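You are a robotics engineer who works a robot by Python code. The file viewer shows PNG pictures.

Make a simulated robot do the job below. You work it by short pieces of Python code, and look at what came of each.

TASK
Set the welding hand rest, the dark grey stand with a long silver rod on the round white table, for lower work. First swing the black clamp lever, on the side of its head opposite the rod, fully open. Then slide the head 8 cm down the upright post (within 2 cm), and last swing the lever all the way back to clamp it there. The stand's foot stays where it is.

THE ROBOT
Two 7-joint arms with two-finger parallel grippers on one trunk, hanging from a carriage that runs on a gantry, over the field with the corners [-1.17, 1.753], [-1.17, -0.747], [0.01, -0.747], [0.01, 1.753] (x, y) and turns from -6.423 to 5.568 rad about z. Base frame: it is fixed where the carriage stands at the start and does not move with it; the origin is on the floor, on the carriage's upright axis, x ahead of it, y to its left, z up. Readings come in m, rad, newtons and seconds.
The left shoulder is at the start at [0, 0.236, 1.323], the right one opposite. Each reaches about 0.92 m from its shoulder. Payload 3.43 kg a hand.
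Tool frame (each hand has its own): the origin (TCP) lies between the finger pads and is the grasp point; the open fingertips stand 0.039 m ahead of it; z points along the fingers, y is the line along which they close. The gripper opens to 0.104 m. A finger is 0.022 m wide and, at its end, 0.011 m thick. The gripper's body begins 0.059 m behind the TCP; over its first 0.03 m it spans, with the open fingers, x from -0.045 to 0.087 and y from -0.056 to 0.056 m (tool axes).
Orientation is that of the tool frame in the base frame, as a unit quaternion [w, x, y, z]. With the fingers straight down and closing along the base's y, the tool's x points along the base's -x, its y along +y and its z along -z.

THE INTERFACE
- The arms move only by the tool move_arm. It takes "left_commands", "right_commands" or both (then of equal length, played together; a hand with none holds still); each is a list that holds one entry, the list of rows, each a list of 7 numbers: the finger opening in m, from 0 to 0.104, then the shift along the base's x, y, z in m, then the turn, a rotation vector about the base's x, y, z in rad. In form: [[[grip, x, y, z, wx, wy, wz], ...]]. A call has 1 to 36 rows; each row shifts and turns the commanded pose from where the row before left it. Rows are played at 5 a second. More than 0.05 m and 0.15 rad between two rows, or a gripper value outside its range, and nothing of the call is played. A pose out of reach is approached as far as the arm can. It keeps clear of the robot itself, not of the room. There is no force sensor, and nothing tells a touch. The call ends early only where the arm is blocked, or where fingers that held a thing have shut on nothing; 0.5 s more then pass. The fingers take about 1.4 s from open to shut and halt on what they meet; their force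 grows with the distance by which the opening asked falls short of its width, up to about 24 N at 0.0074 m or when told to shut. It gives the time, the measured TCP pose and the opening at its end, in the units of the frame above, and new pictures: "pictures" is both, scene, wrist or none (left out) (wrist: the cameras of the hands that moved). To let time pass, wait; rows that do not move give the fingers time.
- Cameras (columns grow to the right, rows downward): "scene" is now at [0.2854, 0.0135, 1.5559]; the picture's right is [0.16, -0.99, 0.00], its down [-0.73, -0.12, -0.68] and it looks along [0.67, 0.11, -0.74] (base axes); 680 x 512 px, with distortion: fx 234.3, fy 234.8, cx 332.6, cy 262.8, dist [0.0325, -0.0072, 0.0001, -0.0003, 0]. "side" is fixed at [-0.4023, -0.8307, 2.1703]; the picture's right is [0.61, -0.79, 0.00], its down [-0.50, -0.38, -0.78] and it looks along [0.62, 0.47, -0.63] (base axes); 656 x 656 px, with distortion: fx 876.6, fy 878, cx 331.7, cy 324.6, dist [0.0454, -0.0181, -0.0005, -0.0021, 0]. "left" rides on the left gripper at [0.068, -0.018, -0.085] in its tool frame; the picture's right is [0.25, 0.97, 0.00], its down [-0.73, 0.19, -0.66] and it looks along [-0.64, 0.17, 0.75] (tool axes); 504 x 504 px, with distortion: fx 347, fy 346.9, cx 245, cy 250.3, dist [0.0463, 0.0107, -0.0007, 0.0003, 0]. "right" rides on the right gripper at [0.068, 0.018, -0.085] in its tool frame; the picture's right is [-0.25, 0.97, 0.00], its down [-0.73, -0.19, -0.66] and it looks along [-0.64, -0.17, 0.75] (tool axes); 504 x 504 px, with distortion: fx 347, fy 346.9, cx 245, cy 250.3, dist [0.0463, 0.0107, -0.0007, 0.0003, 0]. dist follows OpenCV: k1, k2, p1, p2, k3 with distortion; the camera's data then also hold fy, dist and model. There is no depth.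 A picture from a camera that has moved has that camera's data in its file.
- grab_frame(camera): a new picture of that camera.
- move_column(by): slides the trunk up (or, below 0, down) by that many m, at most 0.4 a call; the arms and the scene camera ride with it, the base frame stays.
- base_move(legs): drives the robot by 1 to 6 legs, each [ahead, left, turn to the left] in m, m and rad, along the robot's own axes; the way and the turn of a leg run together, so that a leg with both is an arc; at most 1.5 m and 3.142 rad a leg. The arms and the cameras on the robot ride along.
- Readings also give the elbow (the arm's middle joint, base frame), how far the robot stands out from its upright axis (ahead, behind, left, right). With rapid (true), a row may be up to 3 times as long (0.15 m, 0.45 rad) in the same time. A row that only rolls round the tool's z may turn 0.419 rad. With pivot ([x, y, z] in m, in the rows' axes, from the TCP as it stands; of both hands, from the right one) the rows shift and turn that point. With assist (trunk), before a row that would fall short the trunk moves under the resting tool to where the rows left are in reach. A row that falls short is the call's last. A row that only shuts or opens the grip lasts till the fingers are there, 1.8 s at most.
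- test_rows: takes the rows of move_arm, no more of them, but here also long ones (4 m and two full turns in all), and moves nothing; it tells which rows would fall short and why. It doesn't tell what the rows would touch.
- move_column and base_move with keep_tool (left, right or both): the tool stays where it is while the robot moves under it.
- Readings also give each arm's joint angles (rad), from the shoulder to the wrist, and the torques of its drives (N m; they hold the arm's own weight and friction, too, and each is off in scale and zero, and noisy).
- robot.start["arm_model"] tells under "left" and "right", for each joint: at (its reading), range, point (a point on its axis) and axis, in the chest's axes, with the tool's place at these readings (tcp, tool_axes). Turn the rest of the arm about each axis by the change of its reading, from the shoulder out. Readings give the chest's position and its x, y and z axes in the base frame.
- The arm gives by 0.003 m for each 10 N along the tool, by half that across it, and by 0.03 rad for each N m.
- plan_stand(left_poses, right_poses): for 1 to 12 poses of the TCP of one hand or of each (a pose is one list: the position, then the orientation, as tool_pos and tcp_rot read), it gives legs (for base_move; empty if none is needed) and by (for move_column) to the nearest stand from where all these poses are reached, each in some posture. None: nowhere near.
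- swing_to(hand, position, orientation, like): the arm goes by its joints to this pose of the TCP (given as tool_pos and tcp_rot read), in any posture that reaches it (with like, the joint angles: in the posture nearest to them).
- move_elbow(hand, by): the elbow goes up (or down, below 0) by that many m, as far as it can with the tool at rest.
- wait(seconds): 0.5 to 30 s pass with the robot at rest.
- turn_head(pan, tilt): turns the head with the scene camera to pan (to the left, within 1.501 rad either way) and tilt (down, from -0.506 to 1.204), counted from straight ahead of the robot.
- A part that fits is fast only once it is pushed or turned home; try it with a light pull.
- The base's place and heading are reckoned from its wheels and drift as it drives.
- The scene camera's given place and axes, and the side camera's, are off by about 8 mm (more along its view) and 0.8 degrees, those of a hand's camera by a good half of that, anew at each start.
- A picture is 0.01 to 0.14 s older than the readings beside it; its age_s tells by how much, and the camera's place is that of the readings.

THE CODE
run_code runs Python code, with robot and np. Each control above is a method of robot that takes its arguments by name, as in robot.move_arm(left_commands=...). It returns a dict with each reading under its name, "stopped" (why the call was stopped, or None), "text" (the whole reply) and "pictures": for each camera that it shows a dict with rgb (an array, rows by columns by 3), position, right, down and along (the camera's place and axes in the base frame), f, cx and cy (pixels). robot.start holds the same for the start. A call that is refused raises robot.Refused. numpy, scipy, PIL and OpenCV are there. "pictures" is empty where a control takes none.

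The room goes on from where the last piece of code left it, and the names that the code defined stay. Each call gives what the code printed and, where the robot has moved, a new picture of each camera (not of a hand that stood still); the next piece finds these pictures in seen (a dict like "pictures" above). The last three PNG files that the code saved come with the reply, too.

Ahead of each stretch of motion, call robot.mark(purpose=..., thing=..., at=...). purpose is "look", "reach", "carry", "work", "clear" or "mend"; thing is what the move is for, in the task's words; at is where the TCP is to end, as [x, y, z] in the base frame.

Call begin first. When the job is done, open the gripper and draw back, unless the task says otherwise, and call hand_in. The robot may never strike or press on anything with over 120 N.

Request:
begin()

```text
The code runs in /workdir/runs/start0.
time: 0.0
left_tool_pos: [0.6399, 0.1591, 1.388]
left_tcp_rot: [0.001, 0.0, 1.0, 0.001]
left_gripper_width: 0.1039
left_joint angles: [-0.12, 1.861, 0.052, 0.147, 1.847, 2.861, 1.967]
left_joint torques: [2.43, 17.28, 9.69, 5.52, 0.06, 0.42, 0.18]
left_elbow: [0.2927, 0.202, 1.4616]
right_tool_pos: [0.291, -0.1544, 1.0006]
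right_tcp_rot: [0.0, 0.0, 1.0, 0.0]
right_gripper_width: 0.1037
right_joint angles: [-0.272, -0.867, 1.112, 1.815, 1.847, 2.861, 2.119]
right_joint torques: [0.21, 4.73, 11.24, 8.97, -0.09, 0.04, -0.02]
right_elbow: [-0.0477, -0.2501, 1.0677]
trunk travel left (down, up): [-0.336, 0.304]
robot x, y, heading: [0.0008, 0.0008, -0.007]
stands out: [0.7, 0.203, 0.315, 0.339]
chest position: [0.0002, -0.0011, 1.3232]
chest axes: [[1.0, 0.0, 0.0], [0.0, 1.0, 0.0], [0.0, 0.0, 1.0]]
head pan, tilt: [0.157, 0.827]
at 0 s; pictures: scene, right, left, side
```

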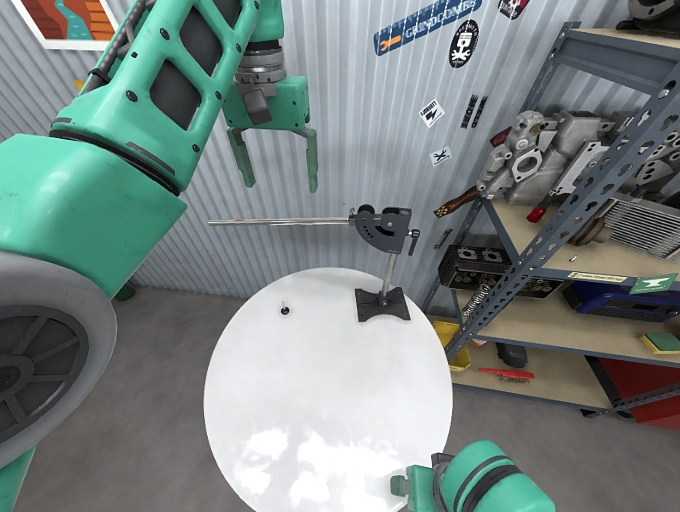

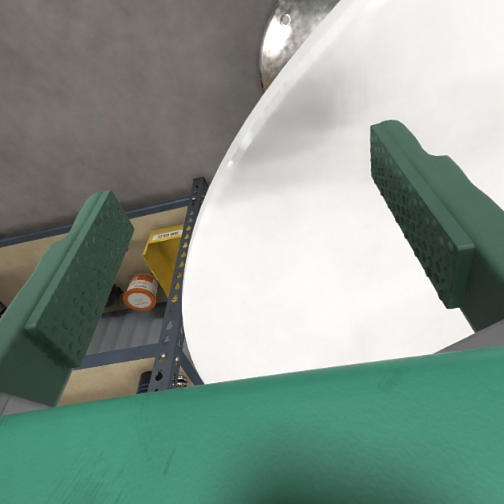

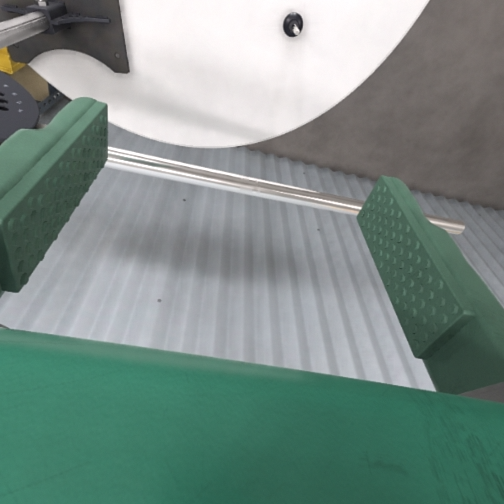

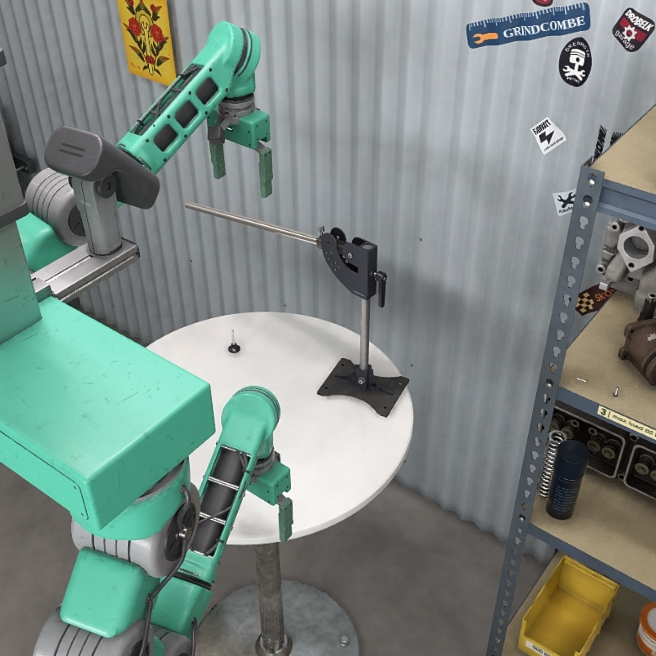

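```python
from PIL import Image
import cv2, json
S=robot.start
print(S.keys())
for k,v in S['pictures'].items():
    print(k,{a:(b if a!='rgb' else b.shape) for a,b in v.items()})
print(S['arm_model'])
def crop(p,box,s,name):
    im=Image.fromarray(p['rgb']).crop(box)
    im=im.resize((im.width*s,im.height*s),Image.BICUBIC); im.save(name)
P=S['pictures']
crop(P['scene'],(330,190,440,335),7,'a.png')
crop(P['side'],(300,210,420,430),5,'b.png')
```

```text
dict_keys(['stopped', 'text', 'time', 'left_tool_pos', 'left_tcp_rot', 'left_gripper_width', 'left_joint angles', 'left_joint torques', 'left_elbow', 'right_tool_pos', 'right_tcp_rot', 'right_gripper_width', 'right_joint angles', 'right_joint torques', 'right_elbow', 'trunk travel left (down, up)', 'robot x, y, heading', 'stands out', 'chest position', 'chest axes', 'head pan, tilt', 'pictures', 'arm_model'])
scene {'position': array([0.2854, 0.0135, 1.5559]), 'right': array([ 0.1563, -0.9877,  0.    ]), 'down': array([-0.7267, -0.115 , -0.6772]), 'along': array([ 0.6689,  0.1059, -0.7358]), 'f': 234.3, 'cx': 332.6, 'cy': 262.8, 'fy': 234.8, 'dist': array([ 0.0325, -0.0072,  0.0001, -0.0003,  0.    ]), 'model': 'radial', 'age_s': 0.136, 'rgb': (512, 680, 3)}
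right {'position': array([ 0.2232, -0.1357,  1.0835]), 'right': array([ 2.527e-01,  9.675e-01, -2.000e-04]), 'down': array([ 0.7293, -0.1903,  0.6572]), 'along': array([ 0.6358, -0.1662, -0.7537]), 'f': 347.0, 'cx': 245.0, 'cy': 250.3, 'fy': 346.9, 'dist': array([ 0.0463,  0.0107, -0.0007,  0.0003,  0.    ]), 'model': 'radial', 'age_s': 0.138, 'rgb': (504, 504, 3)}
left {'position': array([0.573 , 0.1418, 1.4728]), 'right': array([-2.526e-01,  9.676e-01,  5.000e-04]), 'down': array([0.7292, 0.19  , 0.6574]), 'along': array([ 0.6359,  0.1664, -0.7536]), 'f': 347.0, 'cx': 245.0, 'cy': 250.3, 'fy': 346.9, 'dist': array([ 0.0463,  0.0107, -0.0007,  0.0003,  0.    ]), 'model': 'radial', 'age_s': 0.122, 'rgb': (504, 504, 3)}
side {'position': array([-0.4023, -0.8307,  2.1703]), 'right': array([ 0.6095, -0.7928,  0.    ]), 'down': array([-0.4981, -0.3829, -0.778 ]), 'along': array([ 0.6168,  0.4742, -0.6283]), 'f': 876.6, 'cx': 331.7, 'cy': 324.6, 'fy': 878.0, 'dist': array([ 0.0454, -0.0181, -0.0005, -0.0021,  0.    ]), 'model': 'radial', 'age_s': 0.118, 'rgb': (656, 656, 3)}
{'left': {'at': [-0.11973, 1.86104, 0.05306, 0.14661, 1.84708, 2.8599, 1.96681], 'range': [[-1.8675, 1.8675], [-1.15192, 2.16421], [-0.45379, 1.65806], [0.03491, 2.56563], [-2.86234, 2.86234], [-2.86234, 2.86234], [-3.00197, 3.00197]], 'point': [[0.0, 0.2359, 0.1028], [0.0, 0.2359, 0.0], [0.1538, 0.2174, 0.0463], [0.2925, 0.2007, 0.1361], [0.4156, 0.1859, 0.1597], [0.6399, 0.1589, 0.2802], [0.6399, 0.1589, 0.2102]], 'axis': [[0.0, 0.0, 1.0], [-0.1194, -0.9928, 0.0], [-0.1194, -0.9928, 0.0], [-0.1194, -0.9928, 0.0], [-0.8761, 0.1054, -0.4706], [-0.7992, 0.3341, 0.4997], [-0.0005, 0.0002, 1.0]], 'slides': [False, False, False, False, False, False, False], 'tcp': [0.64, 0.1589, 0.0657], 'tool_axes': [[-1.0,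 0.0, -0.0005], [0.0, 1.0, -0.0002], [0.0005, -0.0002, -1.0]]}, 'right': {'at': [-0.27227, -0.86673, 1.1116, 1.81549, 1.84726, 2.86007, 2.1197], 'range': [[-1.8675, 1.8675], [-1.15192, 2.16421], [-0.45379, 1.65806], [0.03491, 2.56563], [-2.86234, 2.86234], [-2.86234, 2.86234], [-3.00197, 3.00197]], 'point': [[0.0, -0.2359, 0.1028], [0.0, -0.2359, 0.0], [-0.1187, -0.2691, -0.1047], [-0.0459, -0.2487, -0.2524], [0.0735, -0.2154, -0.2289], [0.2912, -0.1546, -0.1084], [0.2912, -0.1546, -0.1784]], 'axis': [[0.0, 0.0, -1.0], [0.269, -0.9631, 0.0], [0.269, -0.9631, 0.0], [0.269, -0.9631, 0.0], [0.85, 0.2374, 0.4703], [0.7389, 0.4518, -0.4999], [0.0001, 0.0003, -1.0]], 'slides': [False, False, False, False, False, False, False], 'tcp': [0.2912, -0.1545, -0.3229], 'tool_axes': [[-1.0, 0.0003, -0.0001], [0.0003, 1.0, 0.0003], [0.0001, 0.0003, -1.0]]}}
at 0 s; pictures: a.png, b.png
```

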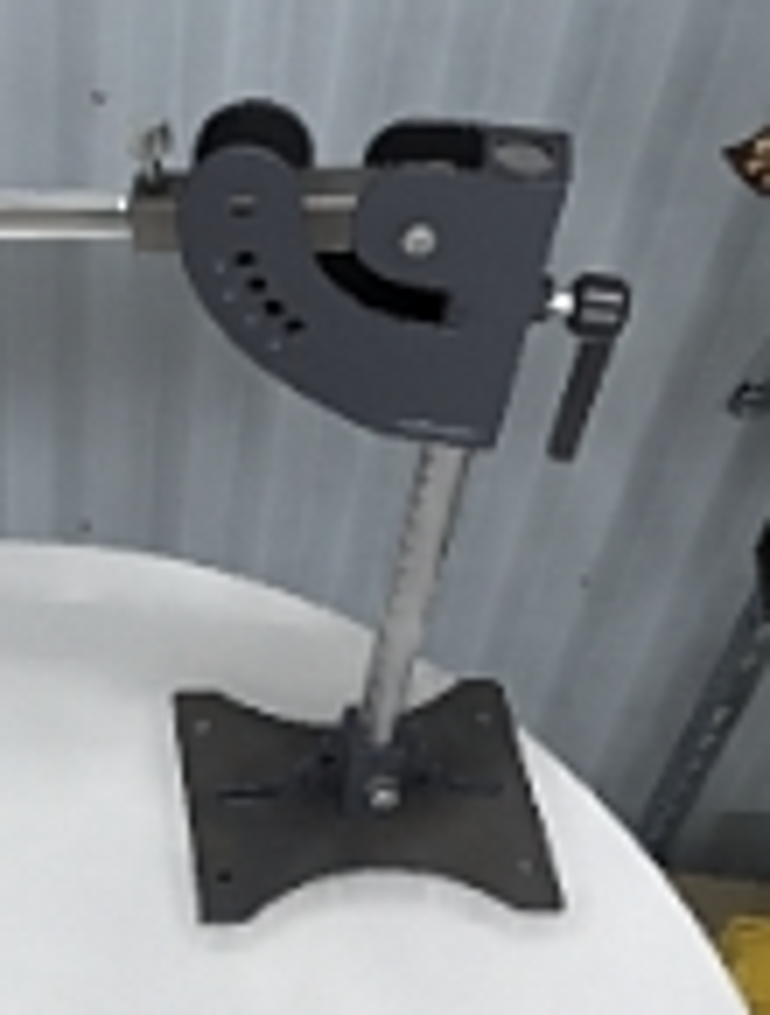

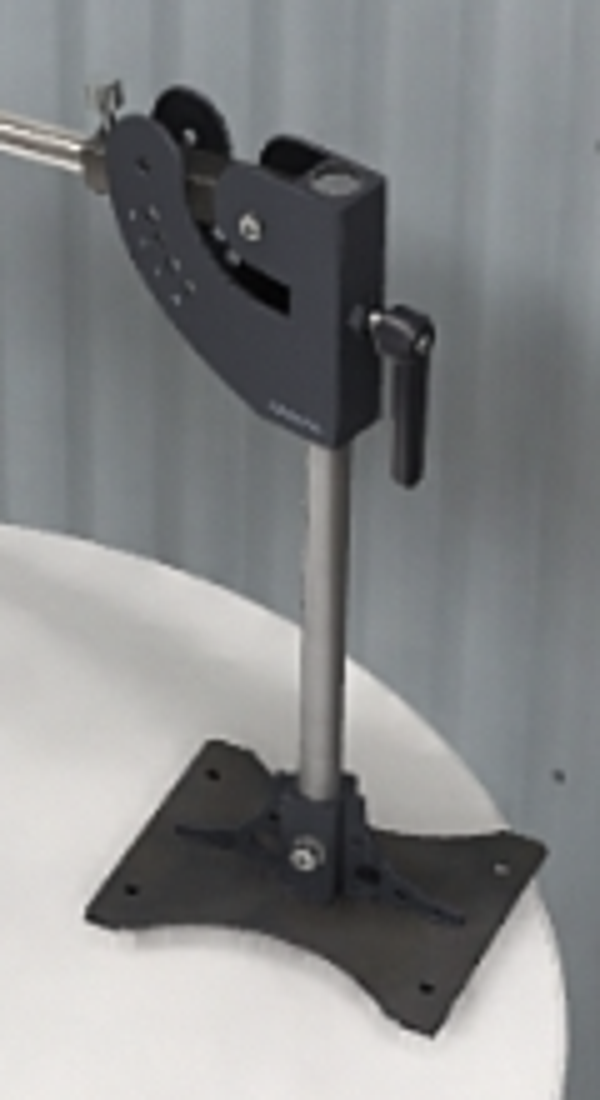

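```python
def avg(cam,n=8):
    fs=[robot.grab_frame(camera=cam) for _ in range(n)]
    ps=[f['pictures'][cam] for f in fs]
    p=dict(ps[-1]); p['rgb']=np.mean([q['rgb'].astype(float) for q in ps],0).round().astype(np.uint8)
    return p
sc0=avg('scene'); sd0=avg('side'); lf0=avg('left',4)
def crop(p,box,s,name,gamma=1.0,pts=None,lines=None):
    a=(255*(p['rgb']/255.)**gamma).astype(np.uint8)
    im=Image.fromarray(a).crop(box)
    im=np.array(im.resize((im.width*s,im.height*s),Image.LANCZOS))
    f=lambda X:tuple(int(round(v)) for v in ((proj(p,X)-np.array(box[:2])+0.5)*s-0.5))
    if pts is not None:
        for X in pts: cv2.circle(im,f(X),3,(255,0,0),-1)
    if lines is not None:
        for A,B in lines: cv2.line(im,f(A),f(B),(255,60,0),1)
    Image.fromarray(im).save(name)
def KK(p): return np.array([[p['f'],0,p['cx']],[0,p['fy'],p['cy']],[0,0,1.]])
def RR(p): return np.array([p['right'],p['down'],p['along']])
def ray(p,uv):
    x=cv2.undistortPoints(np.array([[uv]],float),KK(p),np.array(p['dist']))[0,0]
    d=RR(p).T@np.array([x[0],x[1],1]); return np.array(p['position']),d/np.linalg.norm(d)
def proj(p,X):
    c=RR(p)@(np.array(X,float)-p['position'])
    return cv2.projectPoints(c[None],np.zeros(3),np.zeros(3),KK(p),np.array(p['dist']))[0][0,0]
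def tri(obs):
    A=np.zeros((3,3));b=np.zeros(3)
    for p,uv in obs:
        o,d=ray(p,uv);M=np.eye(3)-np.outer(d,d);A+=M;b+=M@o
    X=np.linalg.solve(A,b)
    return X,[np.round(proj(p,X)-uv,1) for p,uv in obs]
def unc(box,s,x,y): return np.array([box[0]+(x+.5)/s-.5,box[1]+(y+.5)/s-.5])
crop(sc0,(392,200,432,265),16,'a.png',0.6)
crop(sd0,(345,232,400,315),13,'b.png',0.6)
crop(lf0,(0,0,160,170),5,'c.png',0.7)
a=lambda x,y:unc((330,190),7,x,y); b=lambda x,y:unc((300,210),5,x,y)
pp={'posttop':(a(523,158),b(333,182)),'pivotbolt':(a(419,240),b(250,228)),'hub':(a(600,303),b(403,333)),'levtip':(a(560,457),b(407,482)),
'footbolt':(a(382,795),b(304,857)),'fFL':(a(200,922),b(85,915)),'fFR':(a(565,908),b(435,1037)),'fBR':(a(500,681),b(548,848)),'fBL':(a(174,692),b(213,740)),
'rodtip':(np.array([208,223.]),np.array([185,206.])),'headbotFR':(a(494,446),b(337,450)),'headtopFR':(a(568,180),b(343,208)),'headtopBR':(a(571,133),b(386,177)),'knob':(np.array([284.5,311]),np.array([234,348]))}
for k,(u,v) in pp.items():
    X,e=tri([(sc0,u),(sd0,v)]);print(k,X.round(4),e)
```

```text
posttop [ 0.6952 -0.0668  1.2772] [array([-0. ,  0.6]), array([ 0.2, -0.6])]
pivotbolt [ 0.6798 -0.0413  1.2557] [array([-0.1,  1.1]), array([ 0.3, -1.1])]
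hub [ 0.6952 -0.1009  1.2262] [array([-0.1,  1.3]), array([ 0.5, -1.4])]
levtip [ 0.6967 -0.105   1.158 ] [array([-0.2,  1.2]), array([ 0.7, -1.4])]
footbolt [ 0.6816 -0.0757  0.9628] [array([-0.6,  1.8]), array([ 1.8, -2.1])]
fFL [ 0.6283 -0.0052  0.9299] [array([-0.9,  2. ]), array([ 2.3, -2.1])]
fFR [ 0.661  -0.1574  0.9268] [array([-0.7,  2.1]), array([ 2.2, -2.4])]
fBR [ 0.7739 -0.1345  0.9335] [array([-0.4,  1.5]), array([ 1.4, -2. ])]
fBL [0.7413 0.0157 0.9361] [array([-0.5,  1.6]), array([ 1.6, -1.9])]
rodtip [0.6118 0.3127 1.264 ] [array([0.1, 2.1]), array([ 0.6, -2. ])]
headbotFR [ 0.6856 -0.0804  1.1693] [array([-0.3,  1.6]), array([ 0.8, -1.7])]
headtopFR [ 0.6853 -0.0787  1.277 ] [array([-0.1,  1.1]), array([ 0.3, -1.1])]
headtopBR [ 0.7088 -0.0808  1.2779] [array([-0. ,  0.6]), array([ 0.2, -0.6])]
knob [0.623  0.2169 0.9379] [array([-1.5,  2.1]), array([ 2.9, -1.7])]
at 0 s; pictures: a.png, b.png, c.png
```

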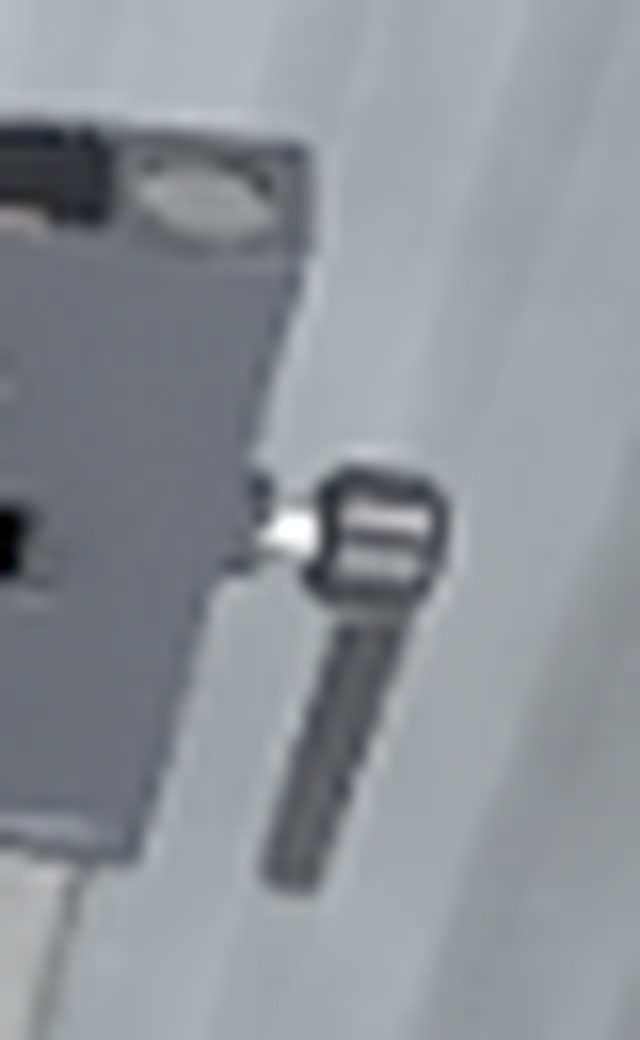

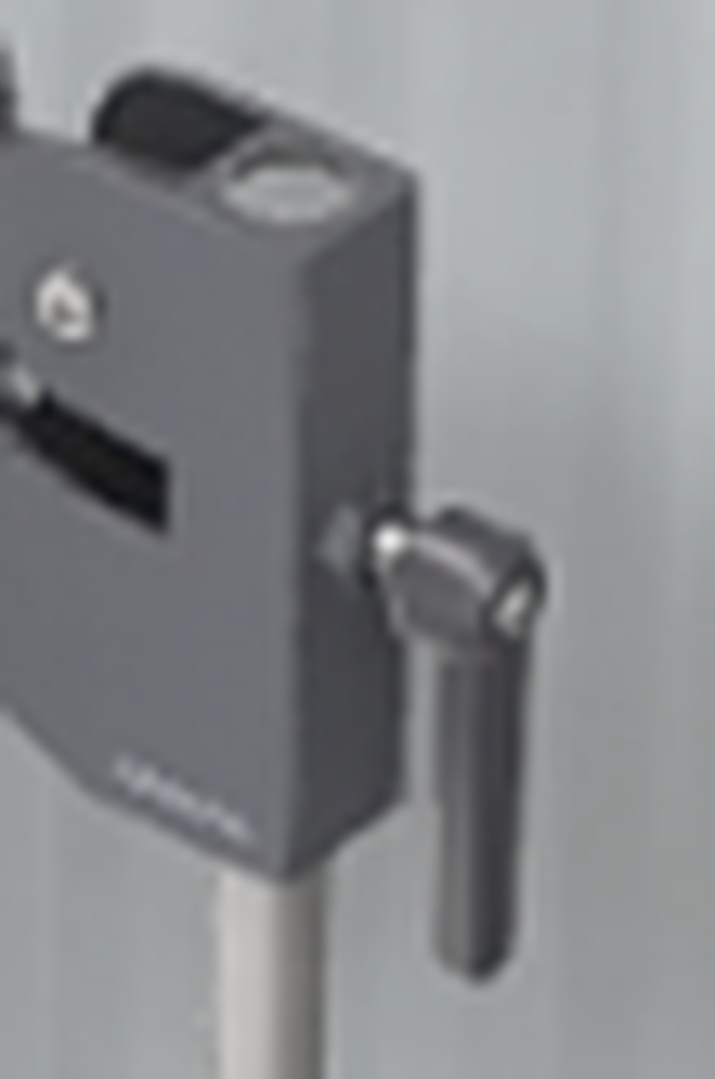

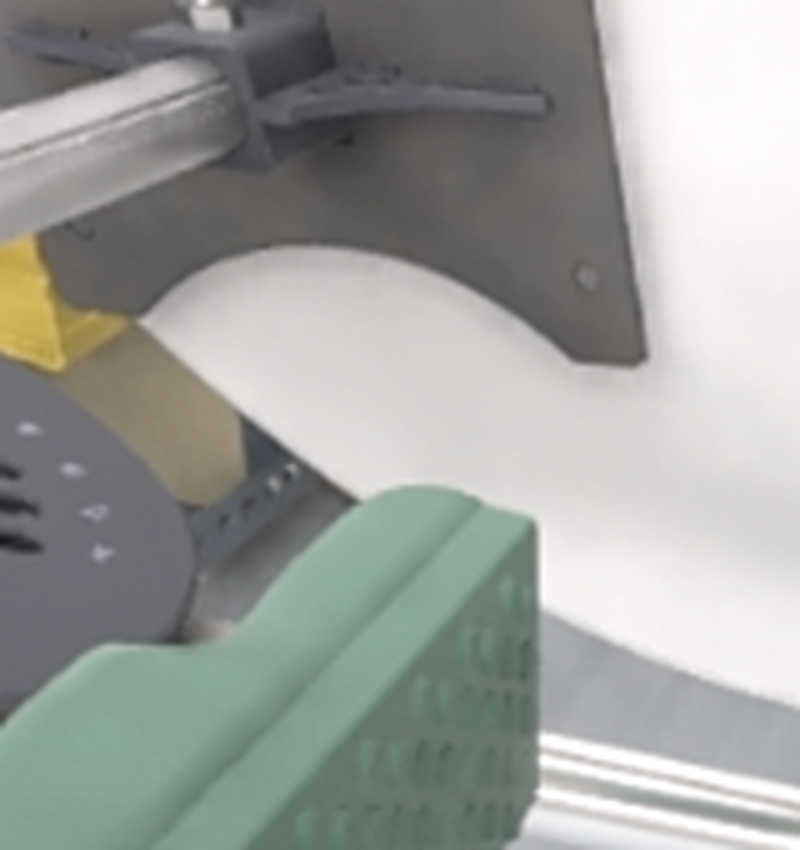

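```python
def atz(p,uv,z):
    o,d=ray(p,uv); return o+d*(z-o[2])/d[2]
for k,(u,v) in {'shelfposttop':((567,24),(590,168)),'stickerLibert':((431,113),(547,136)),'stickerOval':((462,44),(575,62)),'stickerX':((441,154),(566,203)),'shelfcorner':((483,197),(560,365)),'dot':((344,204),(421,240))}.items():
    X,e=tri([(sc0,np.array(u,float)),(sd0,np.array(v,float))]);print(k,X.round(3),e)
crop(sc0,(400,0,680,440),3,'a.png',0.8)
crop(sc0,(210,100,340,235),7,'b.png',0.8)
crop(sd0,(175,100,300,225),7,'c.png',0.8)
```

```text
shelfposttop [ 0.943 -0.338  1.479] [array([ 2.6, 35.1]), array([ -6.4, -32.6])]
stickerLibert [ 1.206 -0.164  1.317] [array([-0.1, -0.6]), array([0. , 0.8])]
stickerOval [ 1.21  -0.195  1.48 ] [array([-0.3, -1.8]), array([0.4, 2.2])]
stickerX [ 1.195 -0.236  1.192] [array([0. , 0.8]), array([ 0.1, -1.3])]
shelfcorner [ 0.951 -0.372  1.085] [array([ 2.7, 27.6]), array([  5.2, -43.3])]
dot [1.175 0.103 0.969] [array([-0. , -0.1]), array([-0. ,  0.2])]
at 0 s; pictures: a.png, b.png, c.png
```

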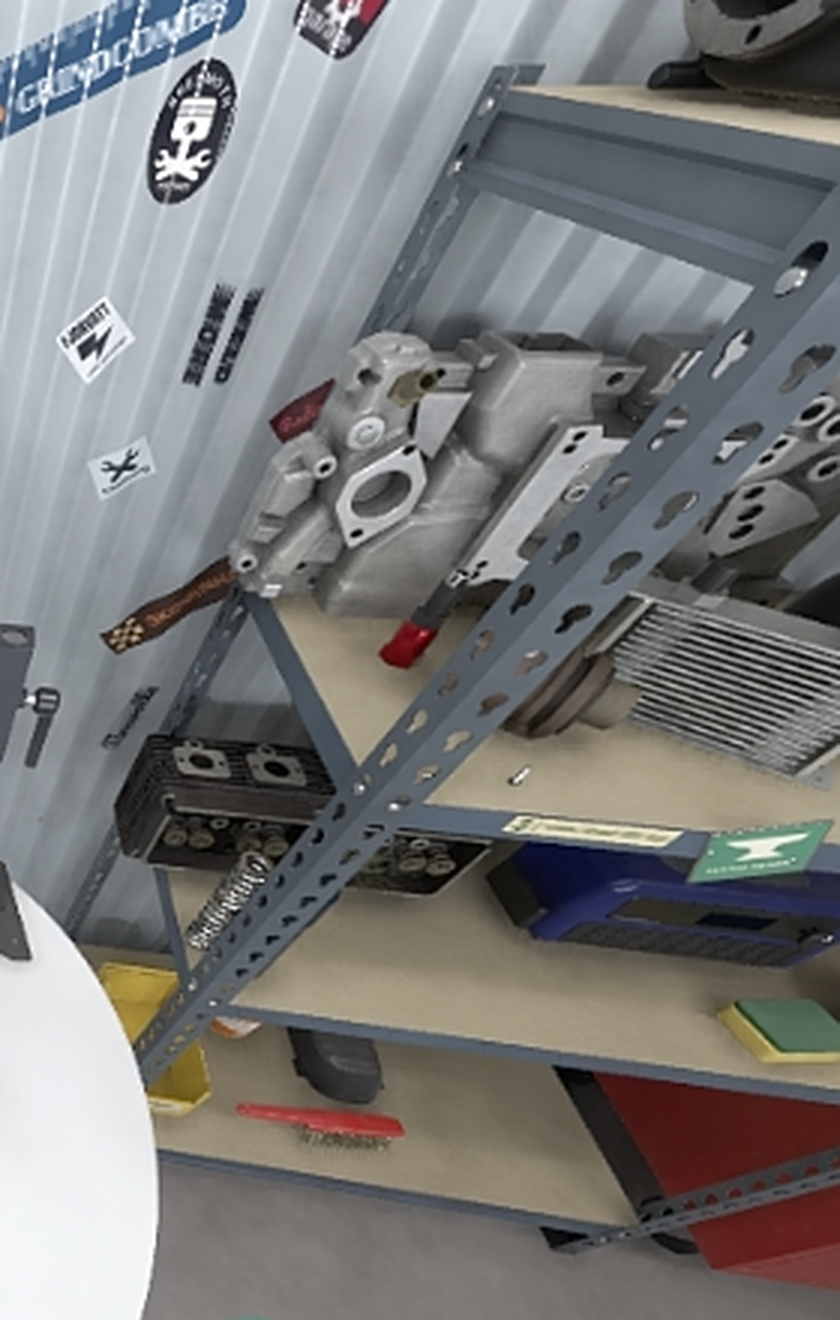

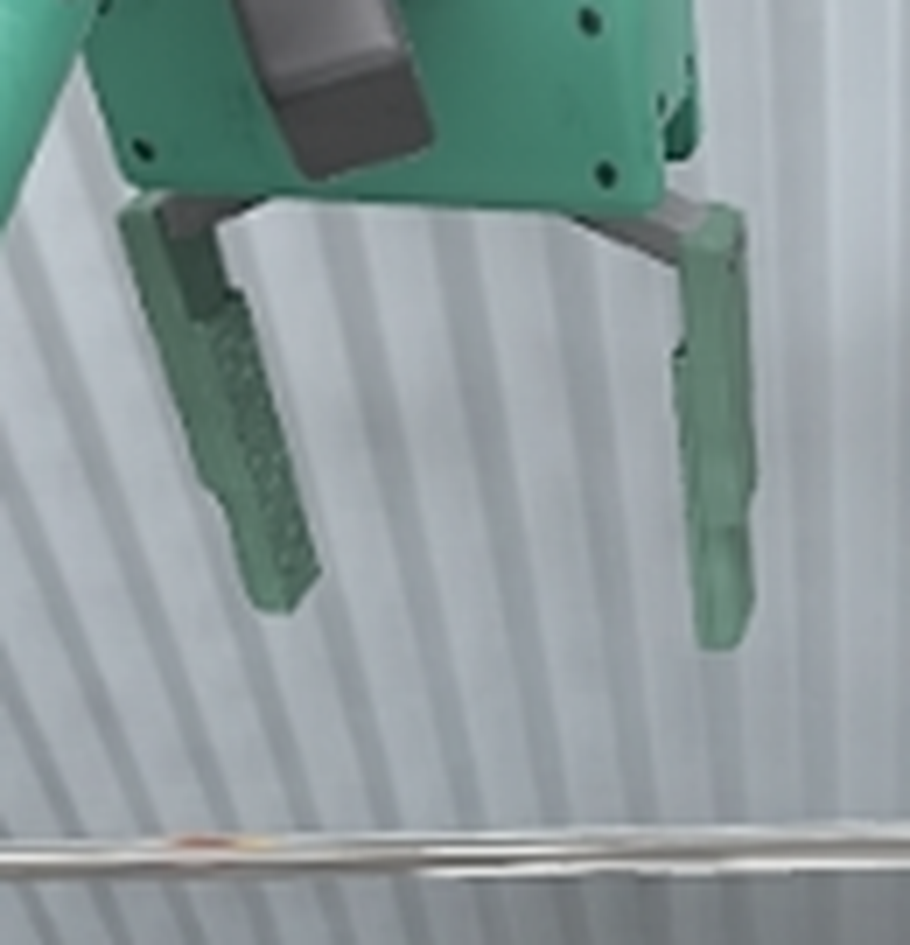

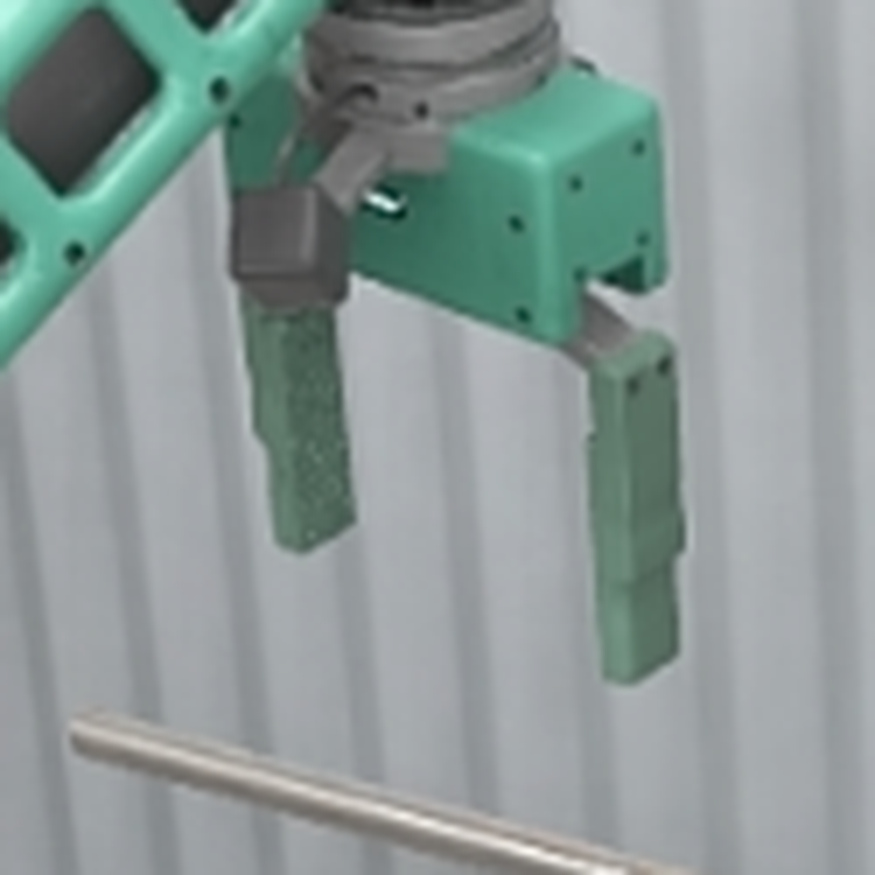

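```python
from scipy.spatial.transform import Rotation as Rot
def q2R(q): return Rot.from_quat([q[1],q[2],q[3],q[0]]).as_matrix()
def R2q(R):
    x=Rot.from_matrix(R).as_quat(); return [x[3],x[0],x[1],x[2]]
for k,(u,v) in {'label':((572,275),(602,411)),'screw':((573,258),(616,391)),'bolt':((531,268),(549,362)),'bolt2':((531,268),(548,378))}.items():
    X,e=tri([(sc0,np.array(u,float)),(sd0,np.array(v,float))]);print(k,X.round(3),e)
def tips(r,h):
    R=q2R(r[h+'_tcp_rot']);t=np.array(r[h+'_tool_pos']);w=r[h+'_gripper_width']
    return [t+R@np.array([x,s*w/2,0.039]) for s in(-1,1) for x in(-.011,.011)]
crop(sc0,(210,100,340,235),7,'a.png',0.8,tips(S,'left'))
crop(sd0,(175,100,330,560),3,'b.png',0.8,tips(S,'left')+tips(S,'right'))
XX={k:tri([(sc0,u),(sd0,v)])[0] for k,(u,v) in pp.items()}
crop(lf0,(0,0,504,504),2,'c.png',0.8,tips(S,'left')+[XX[k] for k in('knob','rodtip','fBL','footbolt')])
```

```text
label [ 0.77  -0.532  1.08 ] [array([-0.2,  0.8]), array([ 0.5, -1. ])]
screw [ 0.808 -0.537  1.103] [array([-0.2,  1. ]), array([ 0.6, -1.4])]
bolt [ 0.765 -0.418  1.117] [array([ 1.4, -5.7]), array([-3.8,  7.3])]
bolt2 [ 0.765 -0.425  1.098] [array([ 0.1, -0.5]), array([-0.3,  0.7])]
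at 0 s; pictures: a.png, b.png, c.png
```

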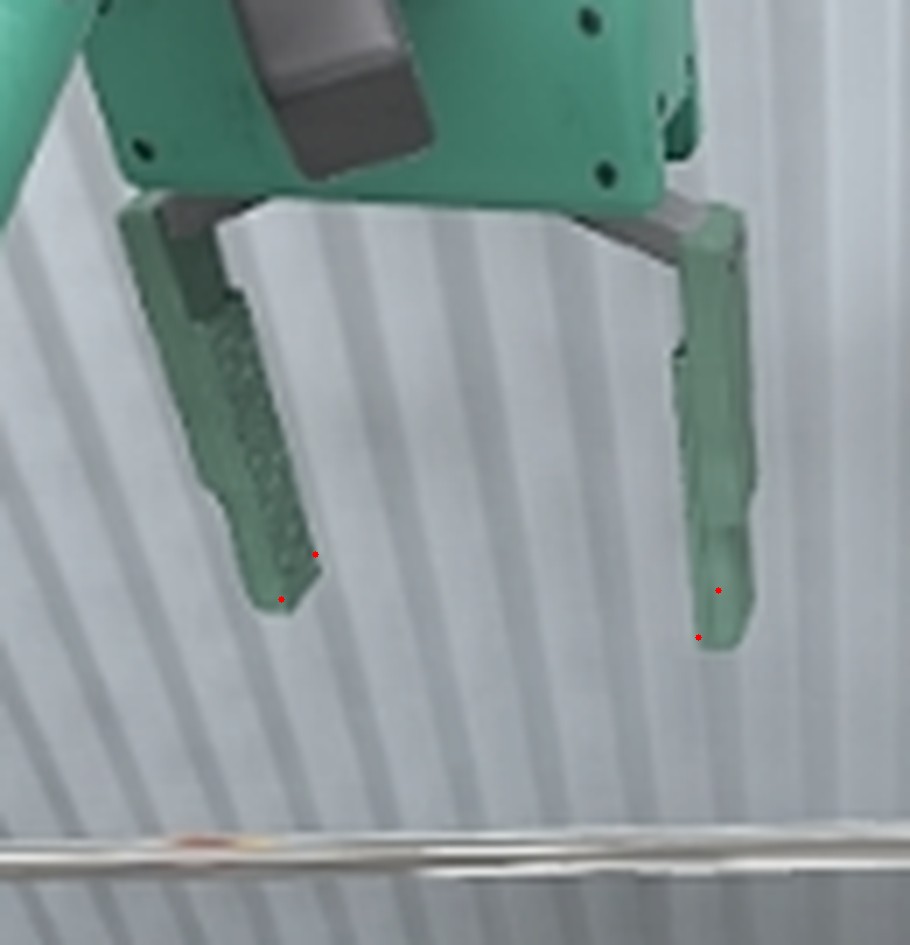

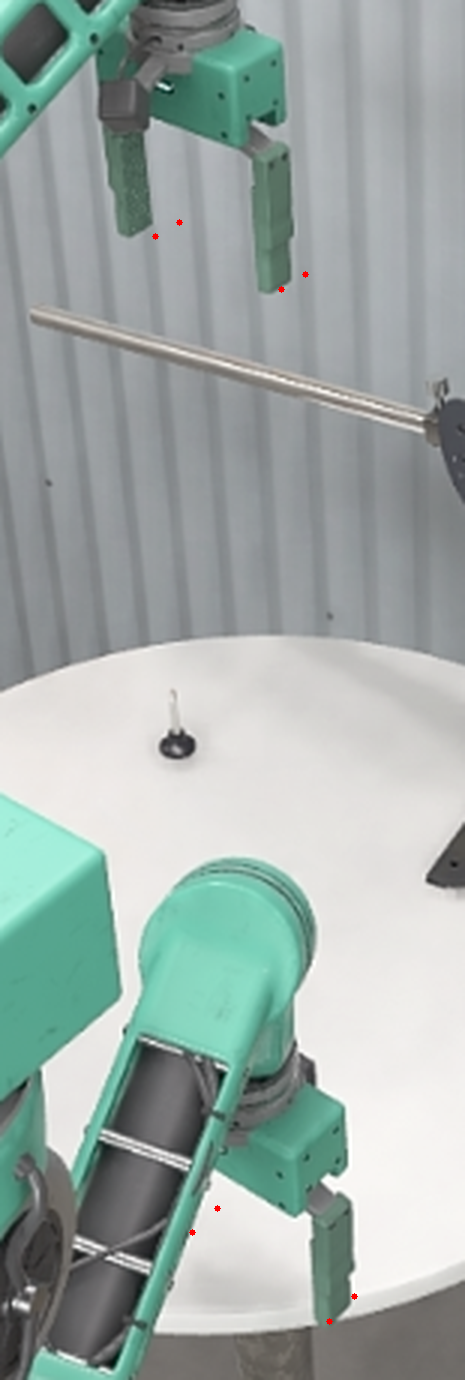

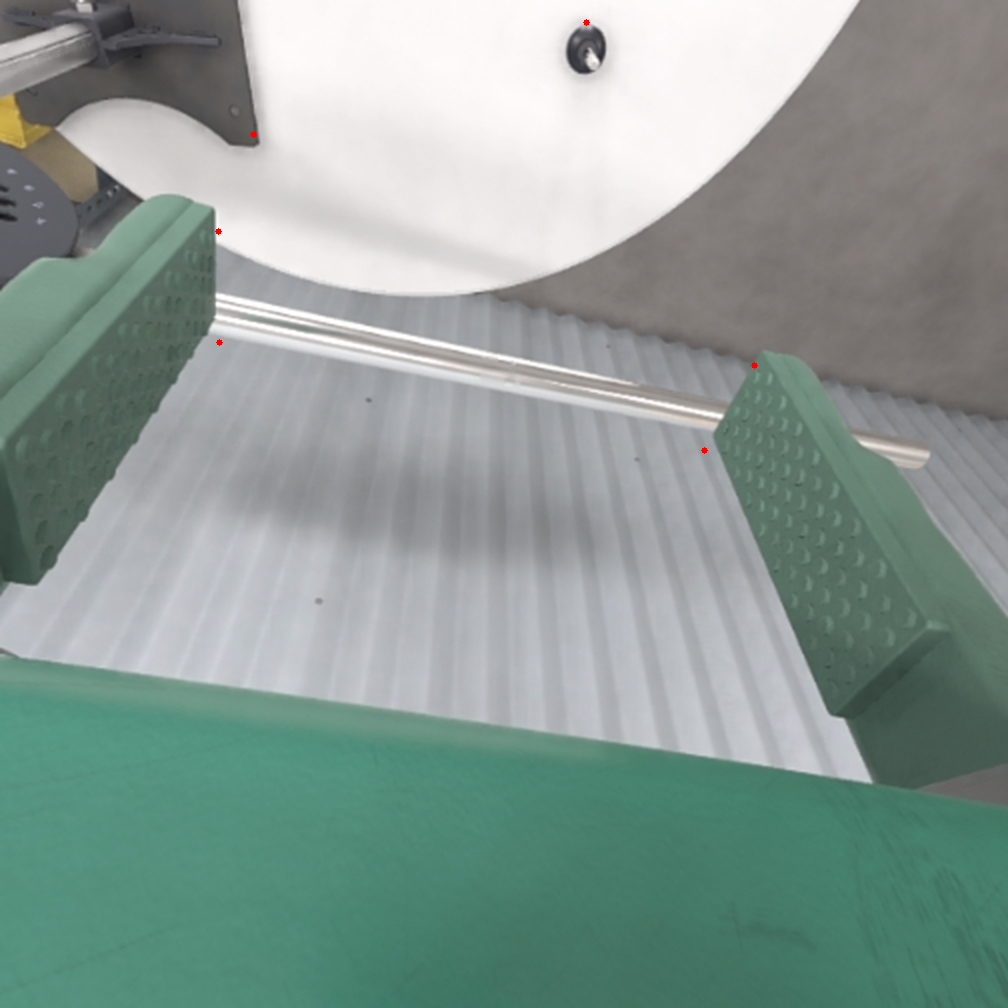

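```python
rt0=avg('right',4)
crop(sc0,(345,275,420,330),13,'a.png',0.6)
crop(sd0,(310,350,415,425),10,'b.png',0.6)
crop(sd0,(245,445,305,550),9,'c.png',0.8)
```

```text
at 0 s; pictures: a.png, b.png, c.png
```

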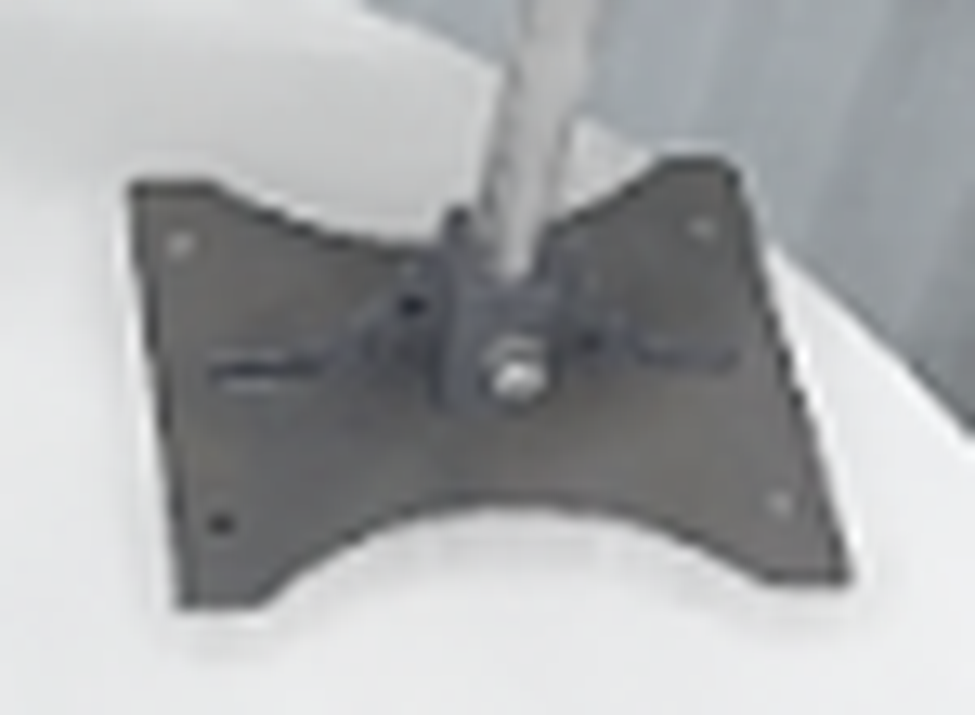

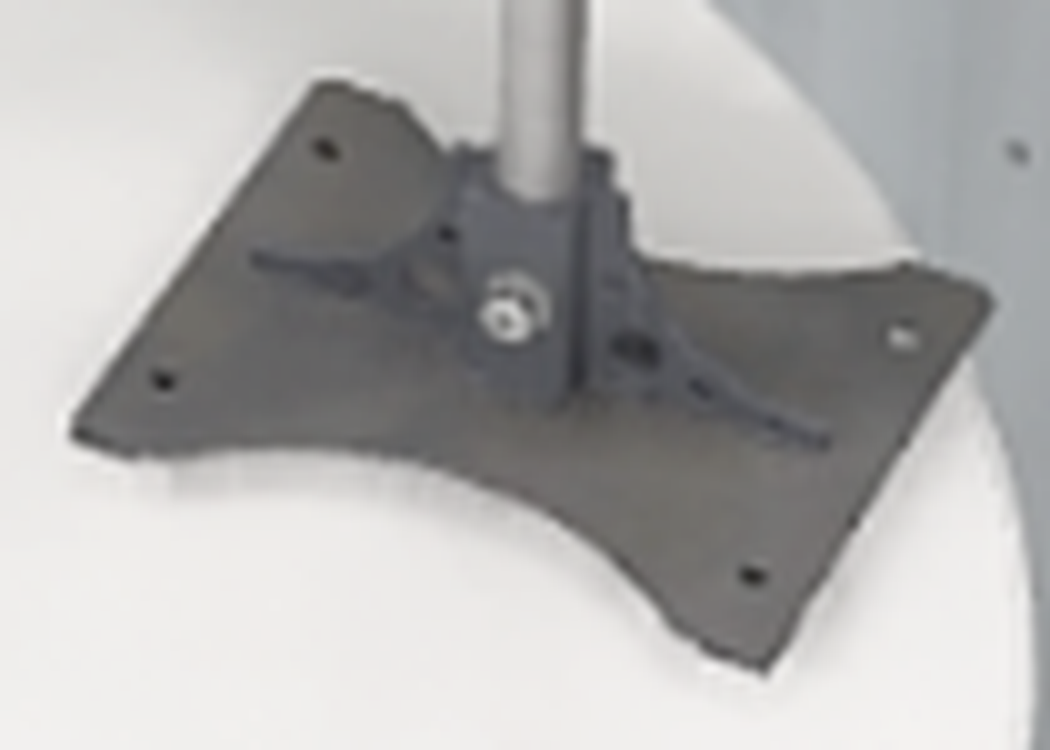

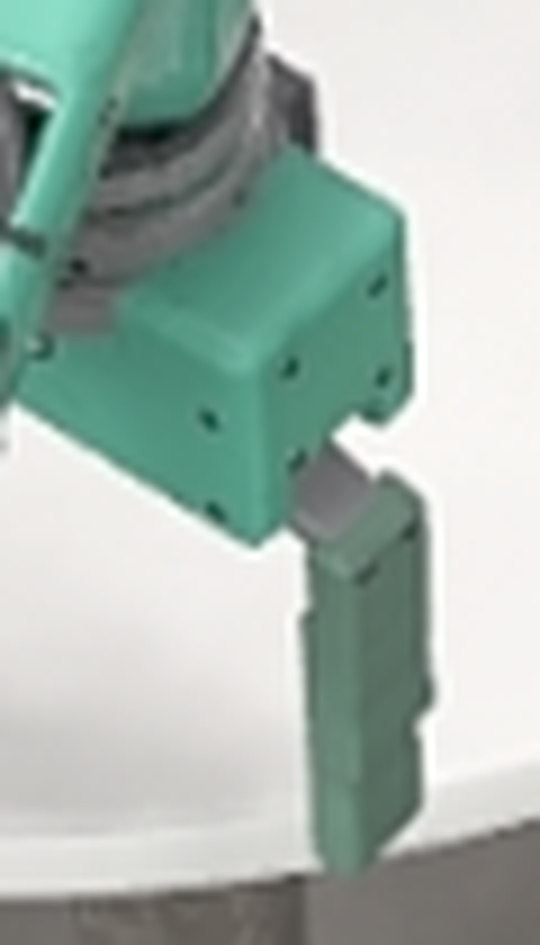

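```python
from scipy.optimize import least_squares
for p,n in((sc0,'scene'),(sd0,'side'),(lf0,'left'),(rt0,'right')): p['name']=n
def corr(p,e):
    q=dict(p);R=RR(p)
    U,_,Vt=np.linalg.svd(R);R=U@Vt
    q['position']=np.array(p['position'])+R.T@e[:3]
    R2=Rot.from_rotvec(e[3:]).as_matrix()@R
    q['right'],q['down'],q['along']=R2
    return q
V={'x0':.71,'y0':-.07,'yaw':.15,'ha':.045,'hb':.07,'zf':.92,'fbn':-.02,'fbz':.95,'zt':1.26,'hu':-.035,'hz':1.21,'ln':0,'lu':-.04,'lz':1.14,
   'pn':-.016,'pu':.03,'pz':1.24,'ru':.4,'rz':1.24,'hw':.013,'hur':-.013,'hzt':1.262,'hzb':1.15,'kx':.63,'ky':.22,'kz':.93,'tw':.011,'tz':.039,'tt':.01,
   'w1x':1.2,'w1y':-.16,'w1z':1.3,'w2x':1.2,'w2y':-.2,'w2z':1.48,'s1x':.8,'s1y':-.53,'s1z':1.1,'dx':1.17,'dy':.1,'dz':.97}
PR={'tw':(.011,.001),'tz':(.039,.001),'tt':(.01,.001)}
def st(v,n,u,z):
    c,s=np.cos(v['yaw']),np.sin(v['yaw']); return np.array([v['x0']+c*n-s*u,v['y0']+s*n+c*u,z])
def tl(r,h,x,y,z): return np.array(r[h+'_tool_pos'])+q2R(r[h+'_tcp_rot'])@np.array([x,y,z])
OB=[]
def ob(name,f,*obs):
    for o in obs: OB.append((name,f,o[0],np.array(o[1],float),o[2] if len(o)>2 else .5))
A1=lambda x,y:unc((345,275),13,x,y);B1=lambda x,y:unc((310,350),10,x,y);L1=lambda x,y:unc((0,0),5,x,y);L2=lambda x,y:unc((0,0),2,x,y)
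A2=lambda x,y:unc((392,200),16,x,y);B2=lambda x,y:unc((345,232),13,x,y)
A3=lambda x,y:unc((210,100),7,x,y);B3=lambda x,y:unc((175,100),7,x,y);B4=lambda x,y:unc((245,445),9,x,y)
ob('hBL',lambda v:st(v,v['ha'],v['hb'],v['zf']),(sc0,A1(180,243),.3),(sd0,B1(325,149),.3),(lf0,L1(586,275),.4))
ob('hBR',lambda v:st(v,v['ha'],-v['hb'],v['zf']),(sc0,A1(702,225),.3),(sd0,B1(903,334),.3))
ob('hFL',lambda v:st(v,-v['ha'],v['hb'],v['zf']),(sc0,A1(221,524),.3),(sd0,B1(163,381),.3))
ob('hFR',lambda v:st(v,-v['ha'],-v['hb'],v['zf']),(sc0,A1(779,501),.3),(sd0,B1(752,575),.3))
ob('fb',lambda v:st(v,v['fbn'],0,v['fbz']),(sc0,A1(517,378)),(sd0,B1(506,320)))
ob('pt',lambda v:st(v,0,0,v['zt']),(sc0,A2(207,200)),(sd0,B2(287,190)))
ob('hub',lambda v:st(v,0,v['hu'],v['hz']),(sc0,A2(378,535)),(sd0,B2(462,580)))
ob('lt',lambda v:st(v,v['ln'],v['lu'],v['lz']),(sc0,A2(290,878)),(sd0,B2(476,955)))
ob('pb',lambda v:st(v,v['pn'],v['pu'],v['pz']),(sc0,a(419,240)),(sd0,B2(65,308)))
ob('rt',lambda v:st(v,0,v['ru'],v['rz']),(sc0,(208,223),.7),(sd0,B3(74,733),.7),(lf0,L2(926,456),1))
ob('tFR',lambda v:st(v,-v['hw'],v['hur'],v['hzt']),(sc0,A2(312,262),.7),(sd0,B2(303,258),.7))
ob('tBR',lambda v:st(v,v['hw'],v['hur'],v['hzt']),(sc0,A2(312,143),.7),(sd0,B2(420,175),.7))
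ob('bFR',lambda v:st(v,-v['hw'],v['hur'],v['hzb']),(sc0,A2(138,865),.7),(sd0,B2(288,885),.7))
ob('bBR',lambda v:st(v,v['hw'],v['hur'],v['hzb']),(sd0,B2(405,803),.7))
ob('knob',lambda v:np.array([v['kx'],v['ky'],v['kz']]),(sc0,(284.5,311),.8),(sd0,unc((175,100),3,177,744),.8),(lf0,L2(586,50),1))
ob('w1',lambda v:np.array([v['w1x'],v['w1y'],v['w1z']]),(sc0,(431,113),1),(sd0,(547,136),1))
ob('w2',lambda v:np.array([v['w2x'],v['w2y'],v['w2z']]),(sc0,(463,43.5),1),(sd0,(575,62),1))
ob('s1',lambda v:np.array([v['s1x'],v['s1y'],v['s1z']]),(sc0,(573,258),1),(sd0,(616,391),1))
ft=lambda r,h,sx,sy,out=0:(lambda v:tl(r,h,sx*v['tw'],sy*(r[h+'_gripper_width']/2+out*v['tt']),v['tz']))
ob('L+n',ft(S,'left',1,1),(sc0,A3(290,613),.7),(sd0,B3(303,553),.7),(lf0,L2(762,351),2))
ob('L+f',ft(S,'left',-1,1),(sc0,A3(321,572),.7),(sd0,B3(357,521),.7),(lf0,L2(714,435),2))
ob('L-n',ft(S,'left',1,-1),(sc0,A3(697,649),.7),(sd0,B3(604,677),.7),(lf0,L2(214,207),2))
ob('L-f',ft(S,'left',-1,-1),(lf0,L2(215,322),2))
ob('L-fo',ft(S,'left',-1,-1,1),(sd0,B3(681,657),1))
ob('R-n',ft(S,'right',1,-1),(sd0,B4(318,864),.8),(rt0,(110,190),2))
ob('R-f',ft(S,'right',-1,-1),(rt0,(134,230),2))
ob('R-fo',ft(S,'right',-1,-1,1),(sd0,B4(423,814),1))
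ob('R+n',ft(S,'right',1,1),(rt0,(371,125),2))
ob('R+f',ft(S,'right',-1,1),(rt0,(371,176),2))
cams=['scene','side','left','right']
E={c:np.zeros(6) for c in cams}
def fit(verbose=True):
    global V,E
    ks=list(V)
    def un(x): return dict(zip(ks,x[24:])),{c:x[6*i:6*i+6] for i,c in enumerate(cams)}
    def res(x):
        v,e=un(x);r=[];cache={}
        for n,f,p,uv,s in OB:
            if id(p) not in cache: cache[id(p)]=corr(p,e[p['name']])
            r+=list((proj(cache[id(p)],f(v))-uv)/s)
        for c in cams:
            k=1 if c in('scene','side') else .6
            r+=list(e[c]/(k*np.array([.005,.005,.008,.009,.009,.009])))
        for k,(m,s) in PR.items(): r.append((v[k]-m)/s)
        return np.array(r)
    o=least_squares(res,np.r_[np.concatenate([E[c] for c in cams]),[V[k] for k in ks]],x_scale=.01,loss='soft_l1',f_scale=2)
    V,E=un(o.x);sd=np.sqrt(np.diag(np.linalg.pinv(o.jac.T@o.jac)))
    if verbose:
        print('cost',o.cost)
        print({k:(round(float(V[k]),4),round(float(s),4)) for k,s in zip(ks,sd[24:])})
        for c in cams: print(c,E[c].round(4))
        print([(n,p['name'],(proj(corr(p,E[p['name']]),f(V))-uv).round(1).tolist()) for n,f,p,uv,s in OB if np.abs(proj(corr(p,E[p['name']]),f(V))-uv).max()>1.5*s])
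fit()
```

```text
cost 200.221248476424
{'x0': (0.7233, 0.0027), 'y0': (-0.0672, 0.0018), 'yaw': (0.1667, 0.0065), 'ha': (0.04, 0.0005), 'hb': (0.0673, 0.0004), 'zf': (0.9087, 0.0032), 'fbn': (-0.0177, 0.0025), 'fbz': (0.9336, 0.0041), 'zt': (1.2593, 0.0023), 'hu': (-0.0325, 0.0019), 'hz': (1.2015, 0.0025), 'ln': (-0.0078, 0.002), 'lu': (-0.0373, 0.0009), 'lz': (1.1395, 0.003), 'pn': (-0.0105, 0.0022), 'pu': (0.0298, 0.001), 'pz': (1.2367, 0.0026), 'ru': (0.4058, 0.0031), 'rz': (1.2413, 0.003), 'hw': (0.0134, 0.001), 'hur': (-0.0123, 0.001), 'hzt': (1.2587, 0.0023), 'hzb': (1.1469, 0.0027), 'kx': (0.6457, 0.0032), 'ky': (0.2295, 0.0031), 'kz': (0.9164, 0.0048), 'tw': (0.0106, 0.0003), 'tz': (0.039, 0.0009), 'tt': (0.01, 0.0009), 'w1x': (1.2447, 0.0088), 'w1y': (-0.1728, 0.0036), 'w1z': (1.3003, 0.0047), 'w2x': (1.243, 0.0081), 'w2y': (-0.2064, 0.0033), 'w2z': (1.4697, 0.0038), 's1x': (0.8223, 0.005), 's1y': (-0.5476, 0.0022), 's1z': (1.0846, 0.0042), 'dx': (1.8356, 0.0), 'dy': (0.6482, 0.0), 'dz': (0.1637, 0.0)}
scene [-0.0061 -0.0061  0.0057  0.0052 -0.0017 -0.015 ]
side [-0.0025  0.003  -0.0005 -0.0016 -0.0101 -0.0129]
left [-0.0041  0.0002  0.0025  0.0144 -0.0302  0.0219]
right [ 0.0014 -0.     -0.0031 -0.0003 -0.0004 -0.0019]
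[('hBL', 'side', [0.9, -0.1]), ('hBR', 'scene', [0.5, 0.4]), ('hBR', 'side', [0.1, 0.5]), ('hFL', 'side', [0.1, -0.8]), ('hFR', 'scene', [0.1, 0.5]), ('hFR', 'side', [-0.5, 0.1]), ('fb', 'scene', [-1.5, -0.1]), ('hub', 'scene', [-2.0, -0.2]), ('hub', 'side', [1.4, -0.0]), ('rt', 'scene', [6.2, -0.3]), ('rt', 'side', [0.6, -1.2]), ('rt', 'left', [2.0, -53.2]), ('tFR', 'side', [1.6, 0.4]), ('tBR', 'scene', [-2.3, -0.1]), ('tBR', 'side', [-1.2, -0.5]), ('bFR', 'side', [1.4, 0.5]), ('bBR', 'side', [-1.7, -0.7]), ('L+n', 'left', [-1.7, 4.6]), ('L+f', 'side', [-1.1, 0.7]), ('L+f', 'left', [-4.0, 3.7]), ('L-n', 'scene', [2.1, -0.3]), ('L-n', 'side', [-1.5, 0.1])]
at 0 s; pictures: none, as the robot has not moved
```

```python
V['hyaw']=0.05
def sh(v,n,u,z):
    c,s=np.cos(v['hyaw']),np.sin(v['hyaw']); return np.array([v['x0']+c*n-s*u,v['y0']+s*n+c*u,z])
rep={'hub':lambda v:sh(v,0,v['hu'],v['hz']),'lt':lambda v:sh(v,v['ln'],v['lu'],v['lz']),'pb':lambda v:sh(v,v['pn'],v['pu'],v['pz']),'rt':lambda v:sh(v,0,v['ru'],v['rz']),
'tFR':lambda v:sh(v,-v['hw'],v['hur'],v['hzt']),'tBR':lambda v:sh(v,v['hw'],v['hur'],v['hzt']),'bFR':lambda v:sh(v,-v['hw'],v['hur'],v['hzb']),'bBR':lambda v:sh(v,v['hw'],v['hur'],v['hzb'])}
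OB=[(n,rep.get(n,f),p,uv,s) for n,f,p,uv,s in OB]
for k in('dx','dy','dz'):V.pop(k)
fit()
```

```text
cost 11.185490738496549
{'x0': (0.7115, 0.0016), 'y0': (-0.0735, 0.0011), 'yaw': (0.1956, 0.0047), 'ha': (0.04, 0.0003), 'hb': (0.0667, 0.0003), 'zf': (0.9209, 0.0022), 'fbn': (-0.0186, 0.0027), 'fbz': (0.9467, 0.0035), 'zt': (1.2685, 0.0017), 'hu': (-0.0341, 0.0009), 'hz': (1.2172, 0.0018), 'ln': (0.001, 0.0019), 'lu': (-0.0379, 0.0011), 'lz': (1.1502, 0.0024), 'pn': (-0.0178, 0.002), 'pu': (0.0261, 0.0012), 'pz': (1.246, 0.0021), 'ru': (0.5191, 0.0058), 'rz': (1.1505, 0.0053), 'hw': (0.0133, 0.0008), 'hur': (-0.0135, 0.0008), 'hzt': (1.27, 0.0017), 'hzb': (1.1598, 0.002), 'kx': (0.642, 0.0021), 'ky': (0.2251, 0.0021), 'kz': (0.9179, 0.0039), 'tw': (0.0106, 0.0003), 'tz': (0.0392, 0.0009), 'tt': (0.0098, 0.0009), 'w1x': (1.226, 0.0074), 'w1y': (-0.1752, 0.003), 'w1z': (1.3111, 0.004), 'w2x': (1.2224, 0.0064), 'w2y': (-0.2085, 0.0027), 'w2z': (1.4798, 0.003), 's1x': (0.8105, 0.0039), 's1y': (-0.5485, 0.002), 's1z': (1.0979, 0.0034), 'hyaw': (-0.0775, 0.0078)}
scene [ 0.0016  0.0003 -0.0097  0.001   0.0031 -0.0079]
side [ 0.0004 -0.0005  0.001   0.0004 -0.0077 -0.0086]
left [-0.0006  0.0026  0.0037 -0.0011 -0.0002  0.0018]
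right [ 0.0014 -0.0001 -0.0029 -0.0004 -0.0004 -0.0019]
[('fb', 'scene', [-1.3, -0.2])]
at 0 s; pictures: none, as the robot has not moved
```

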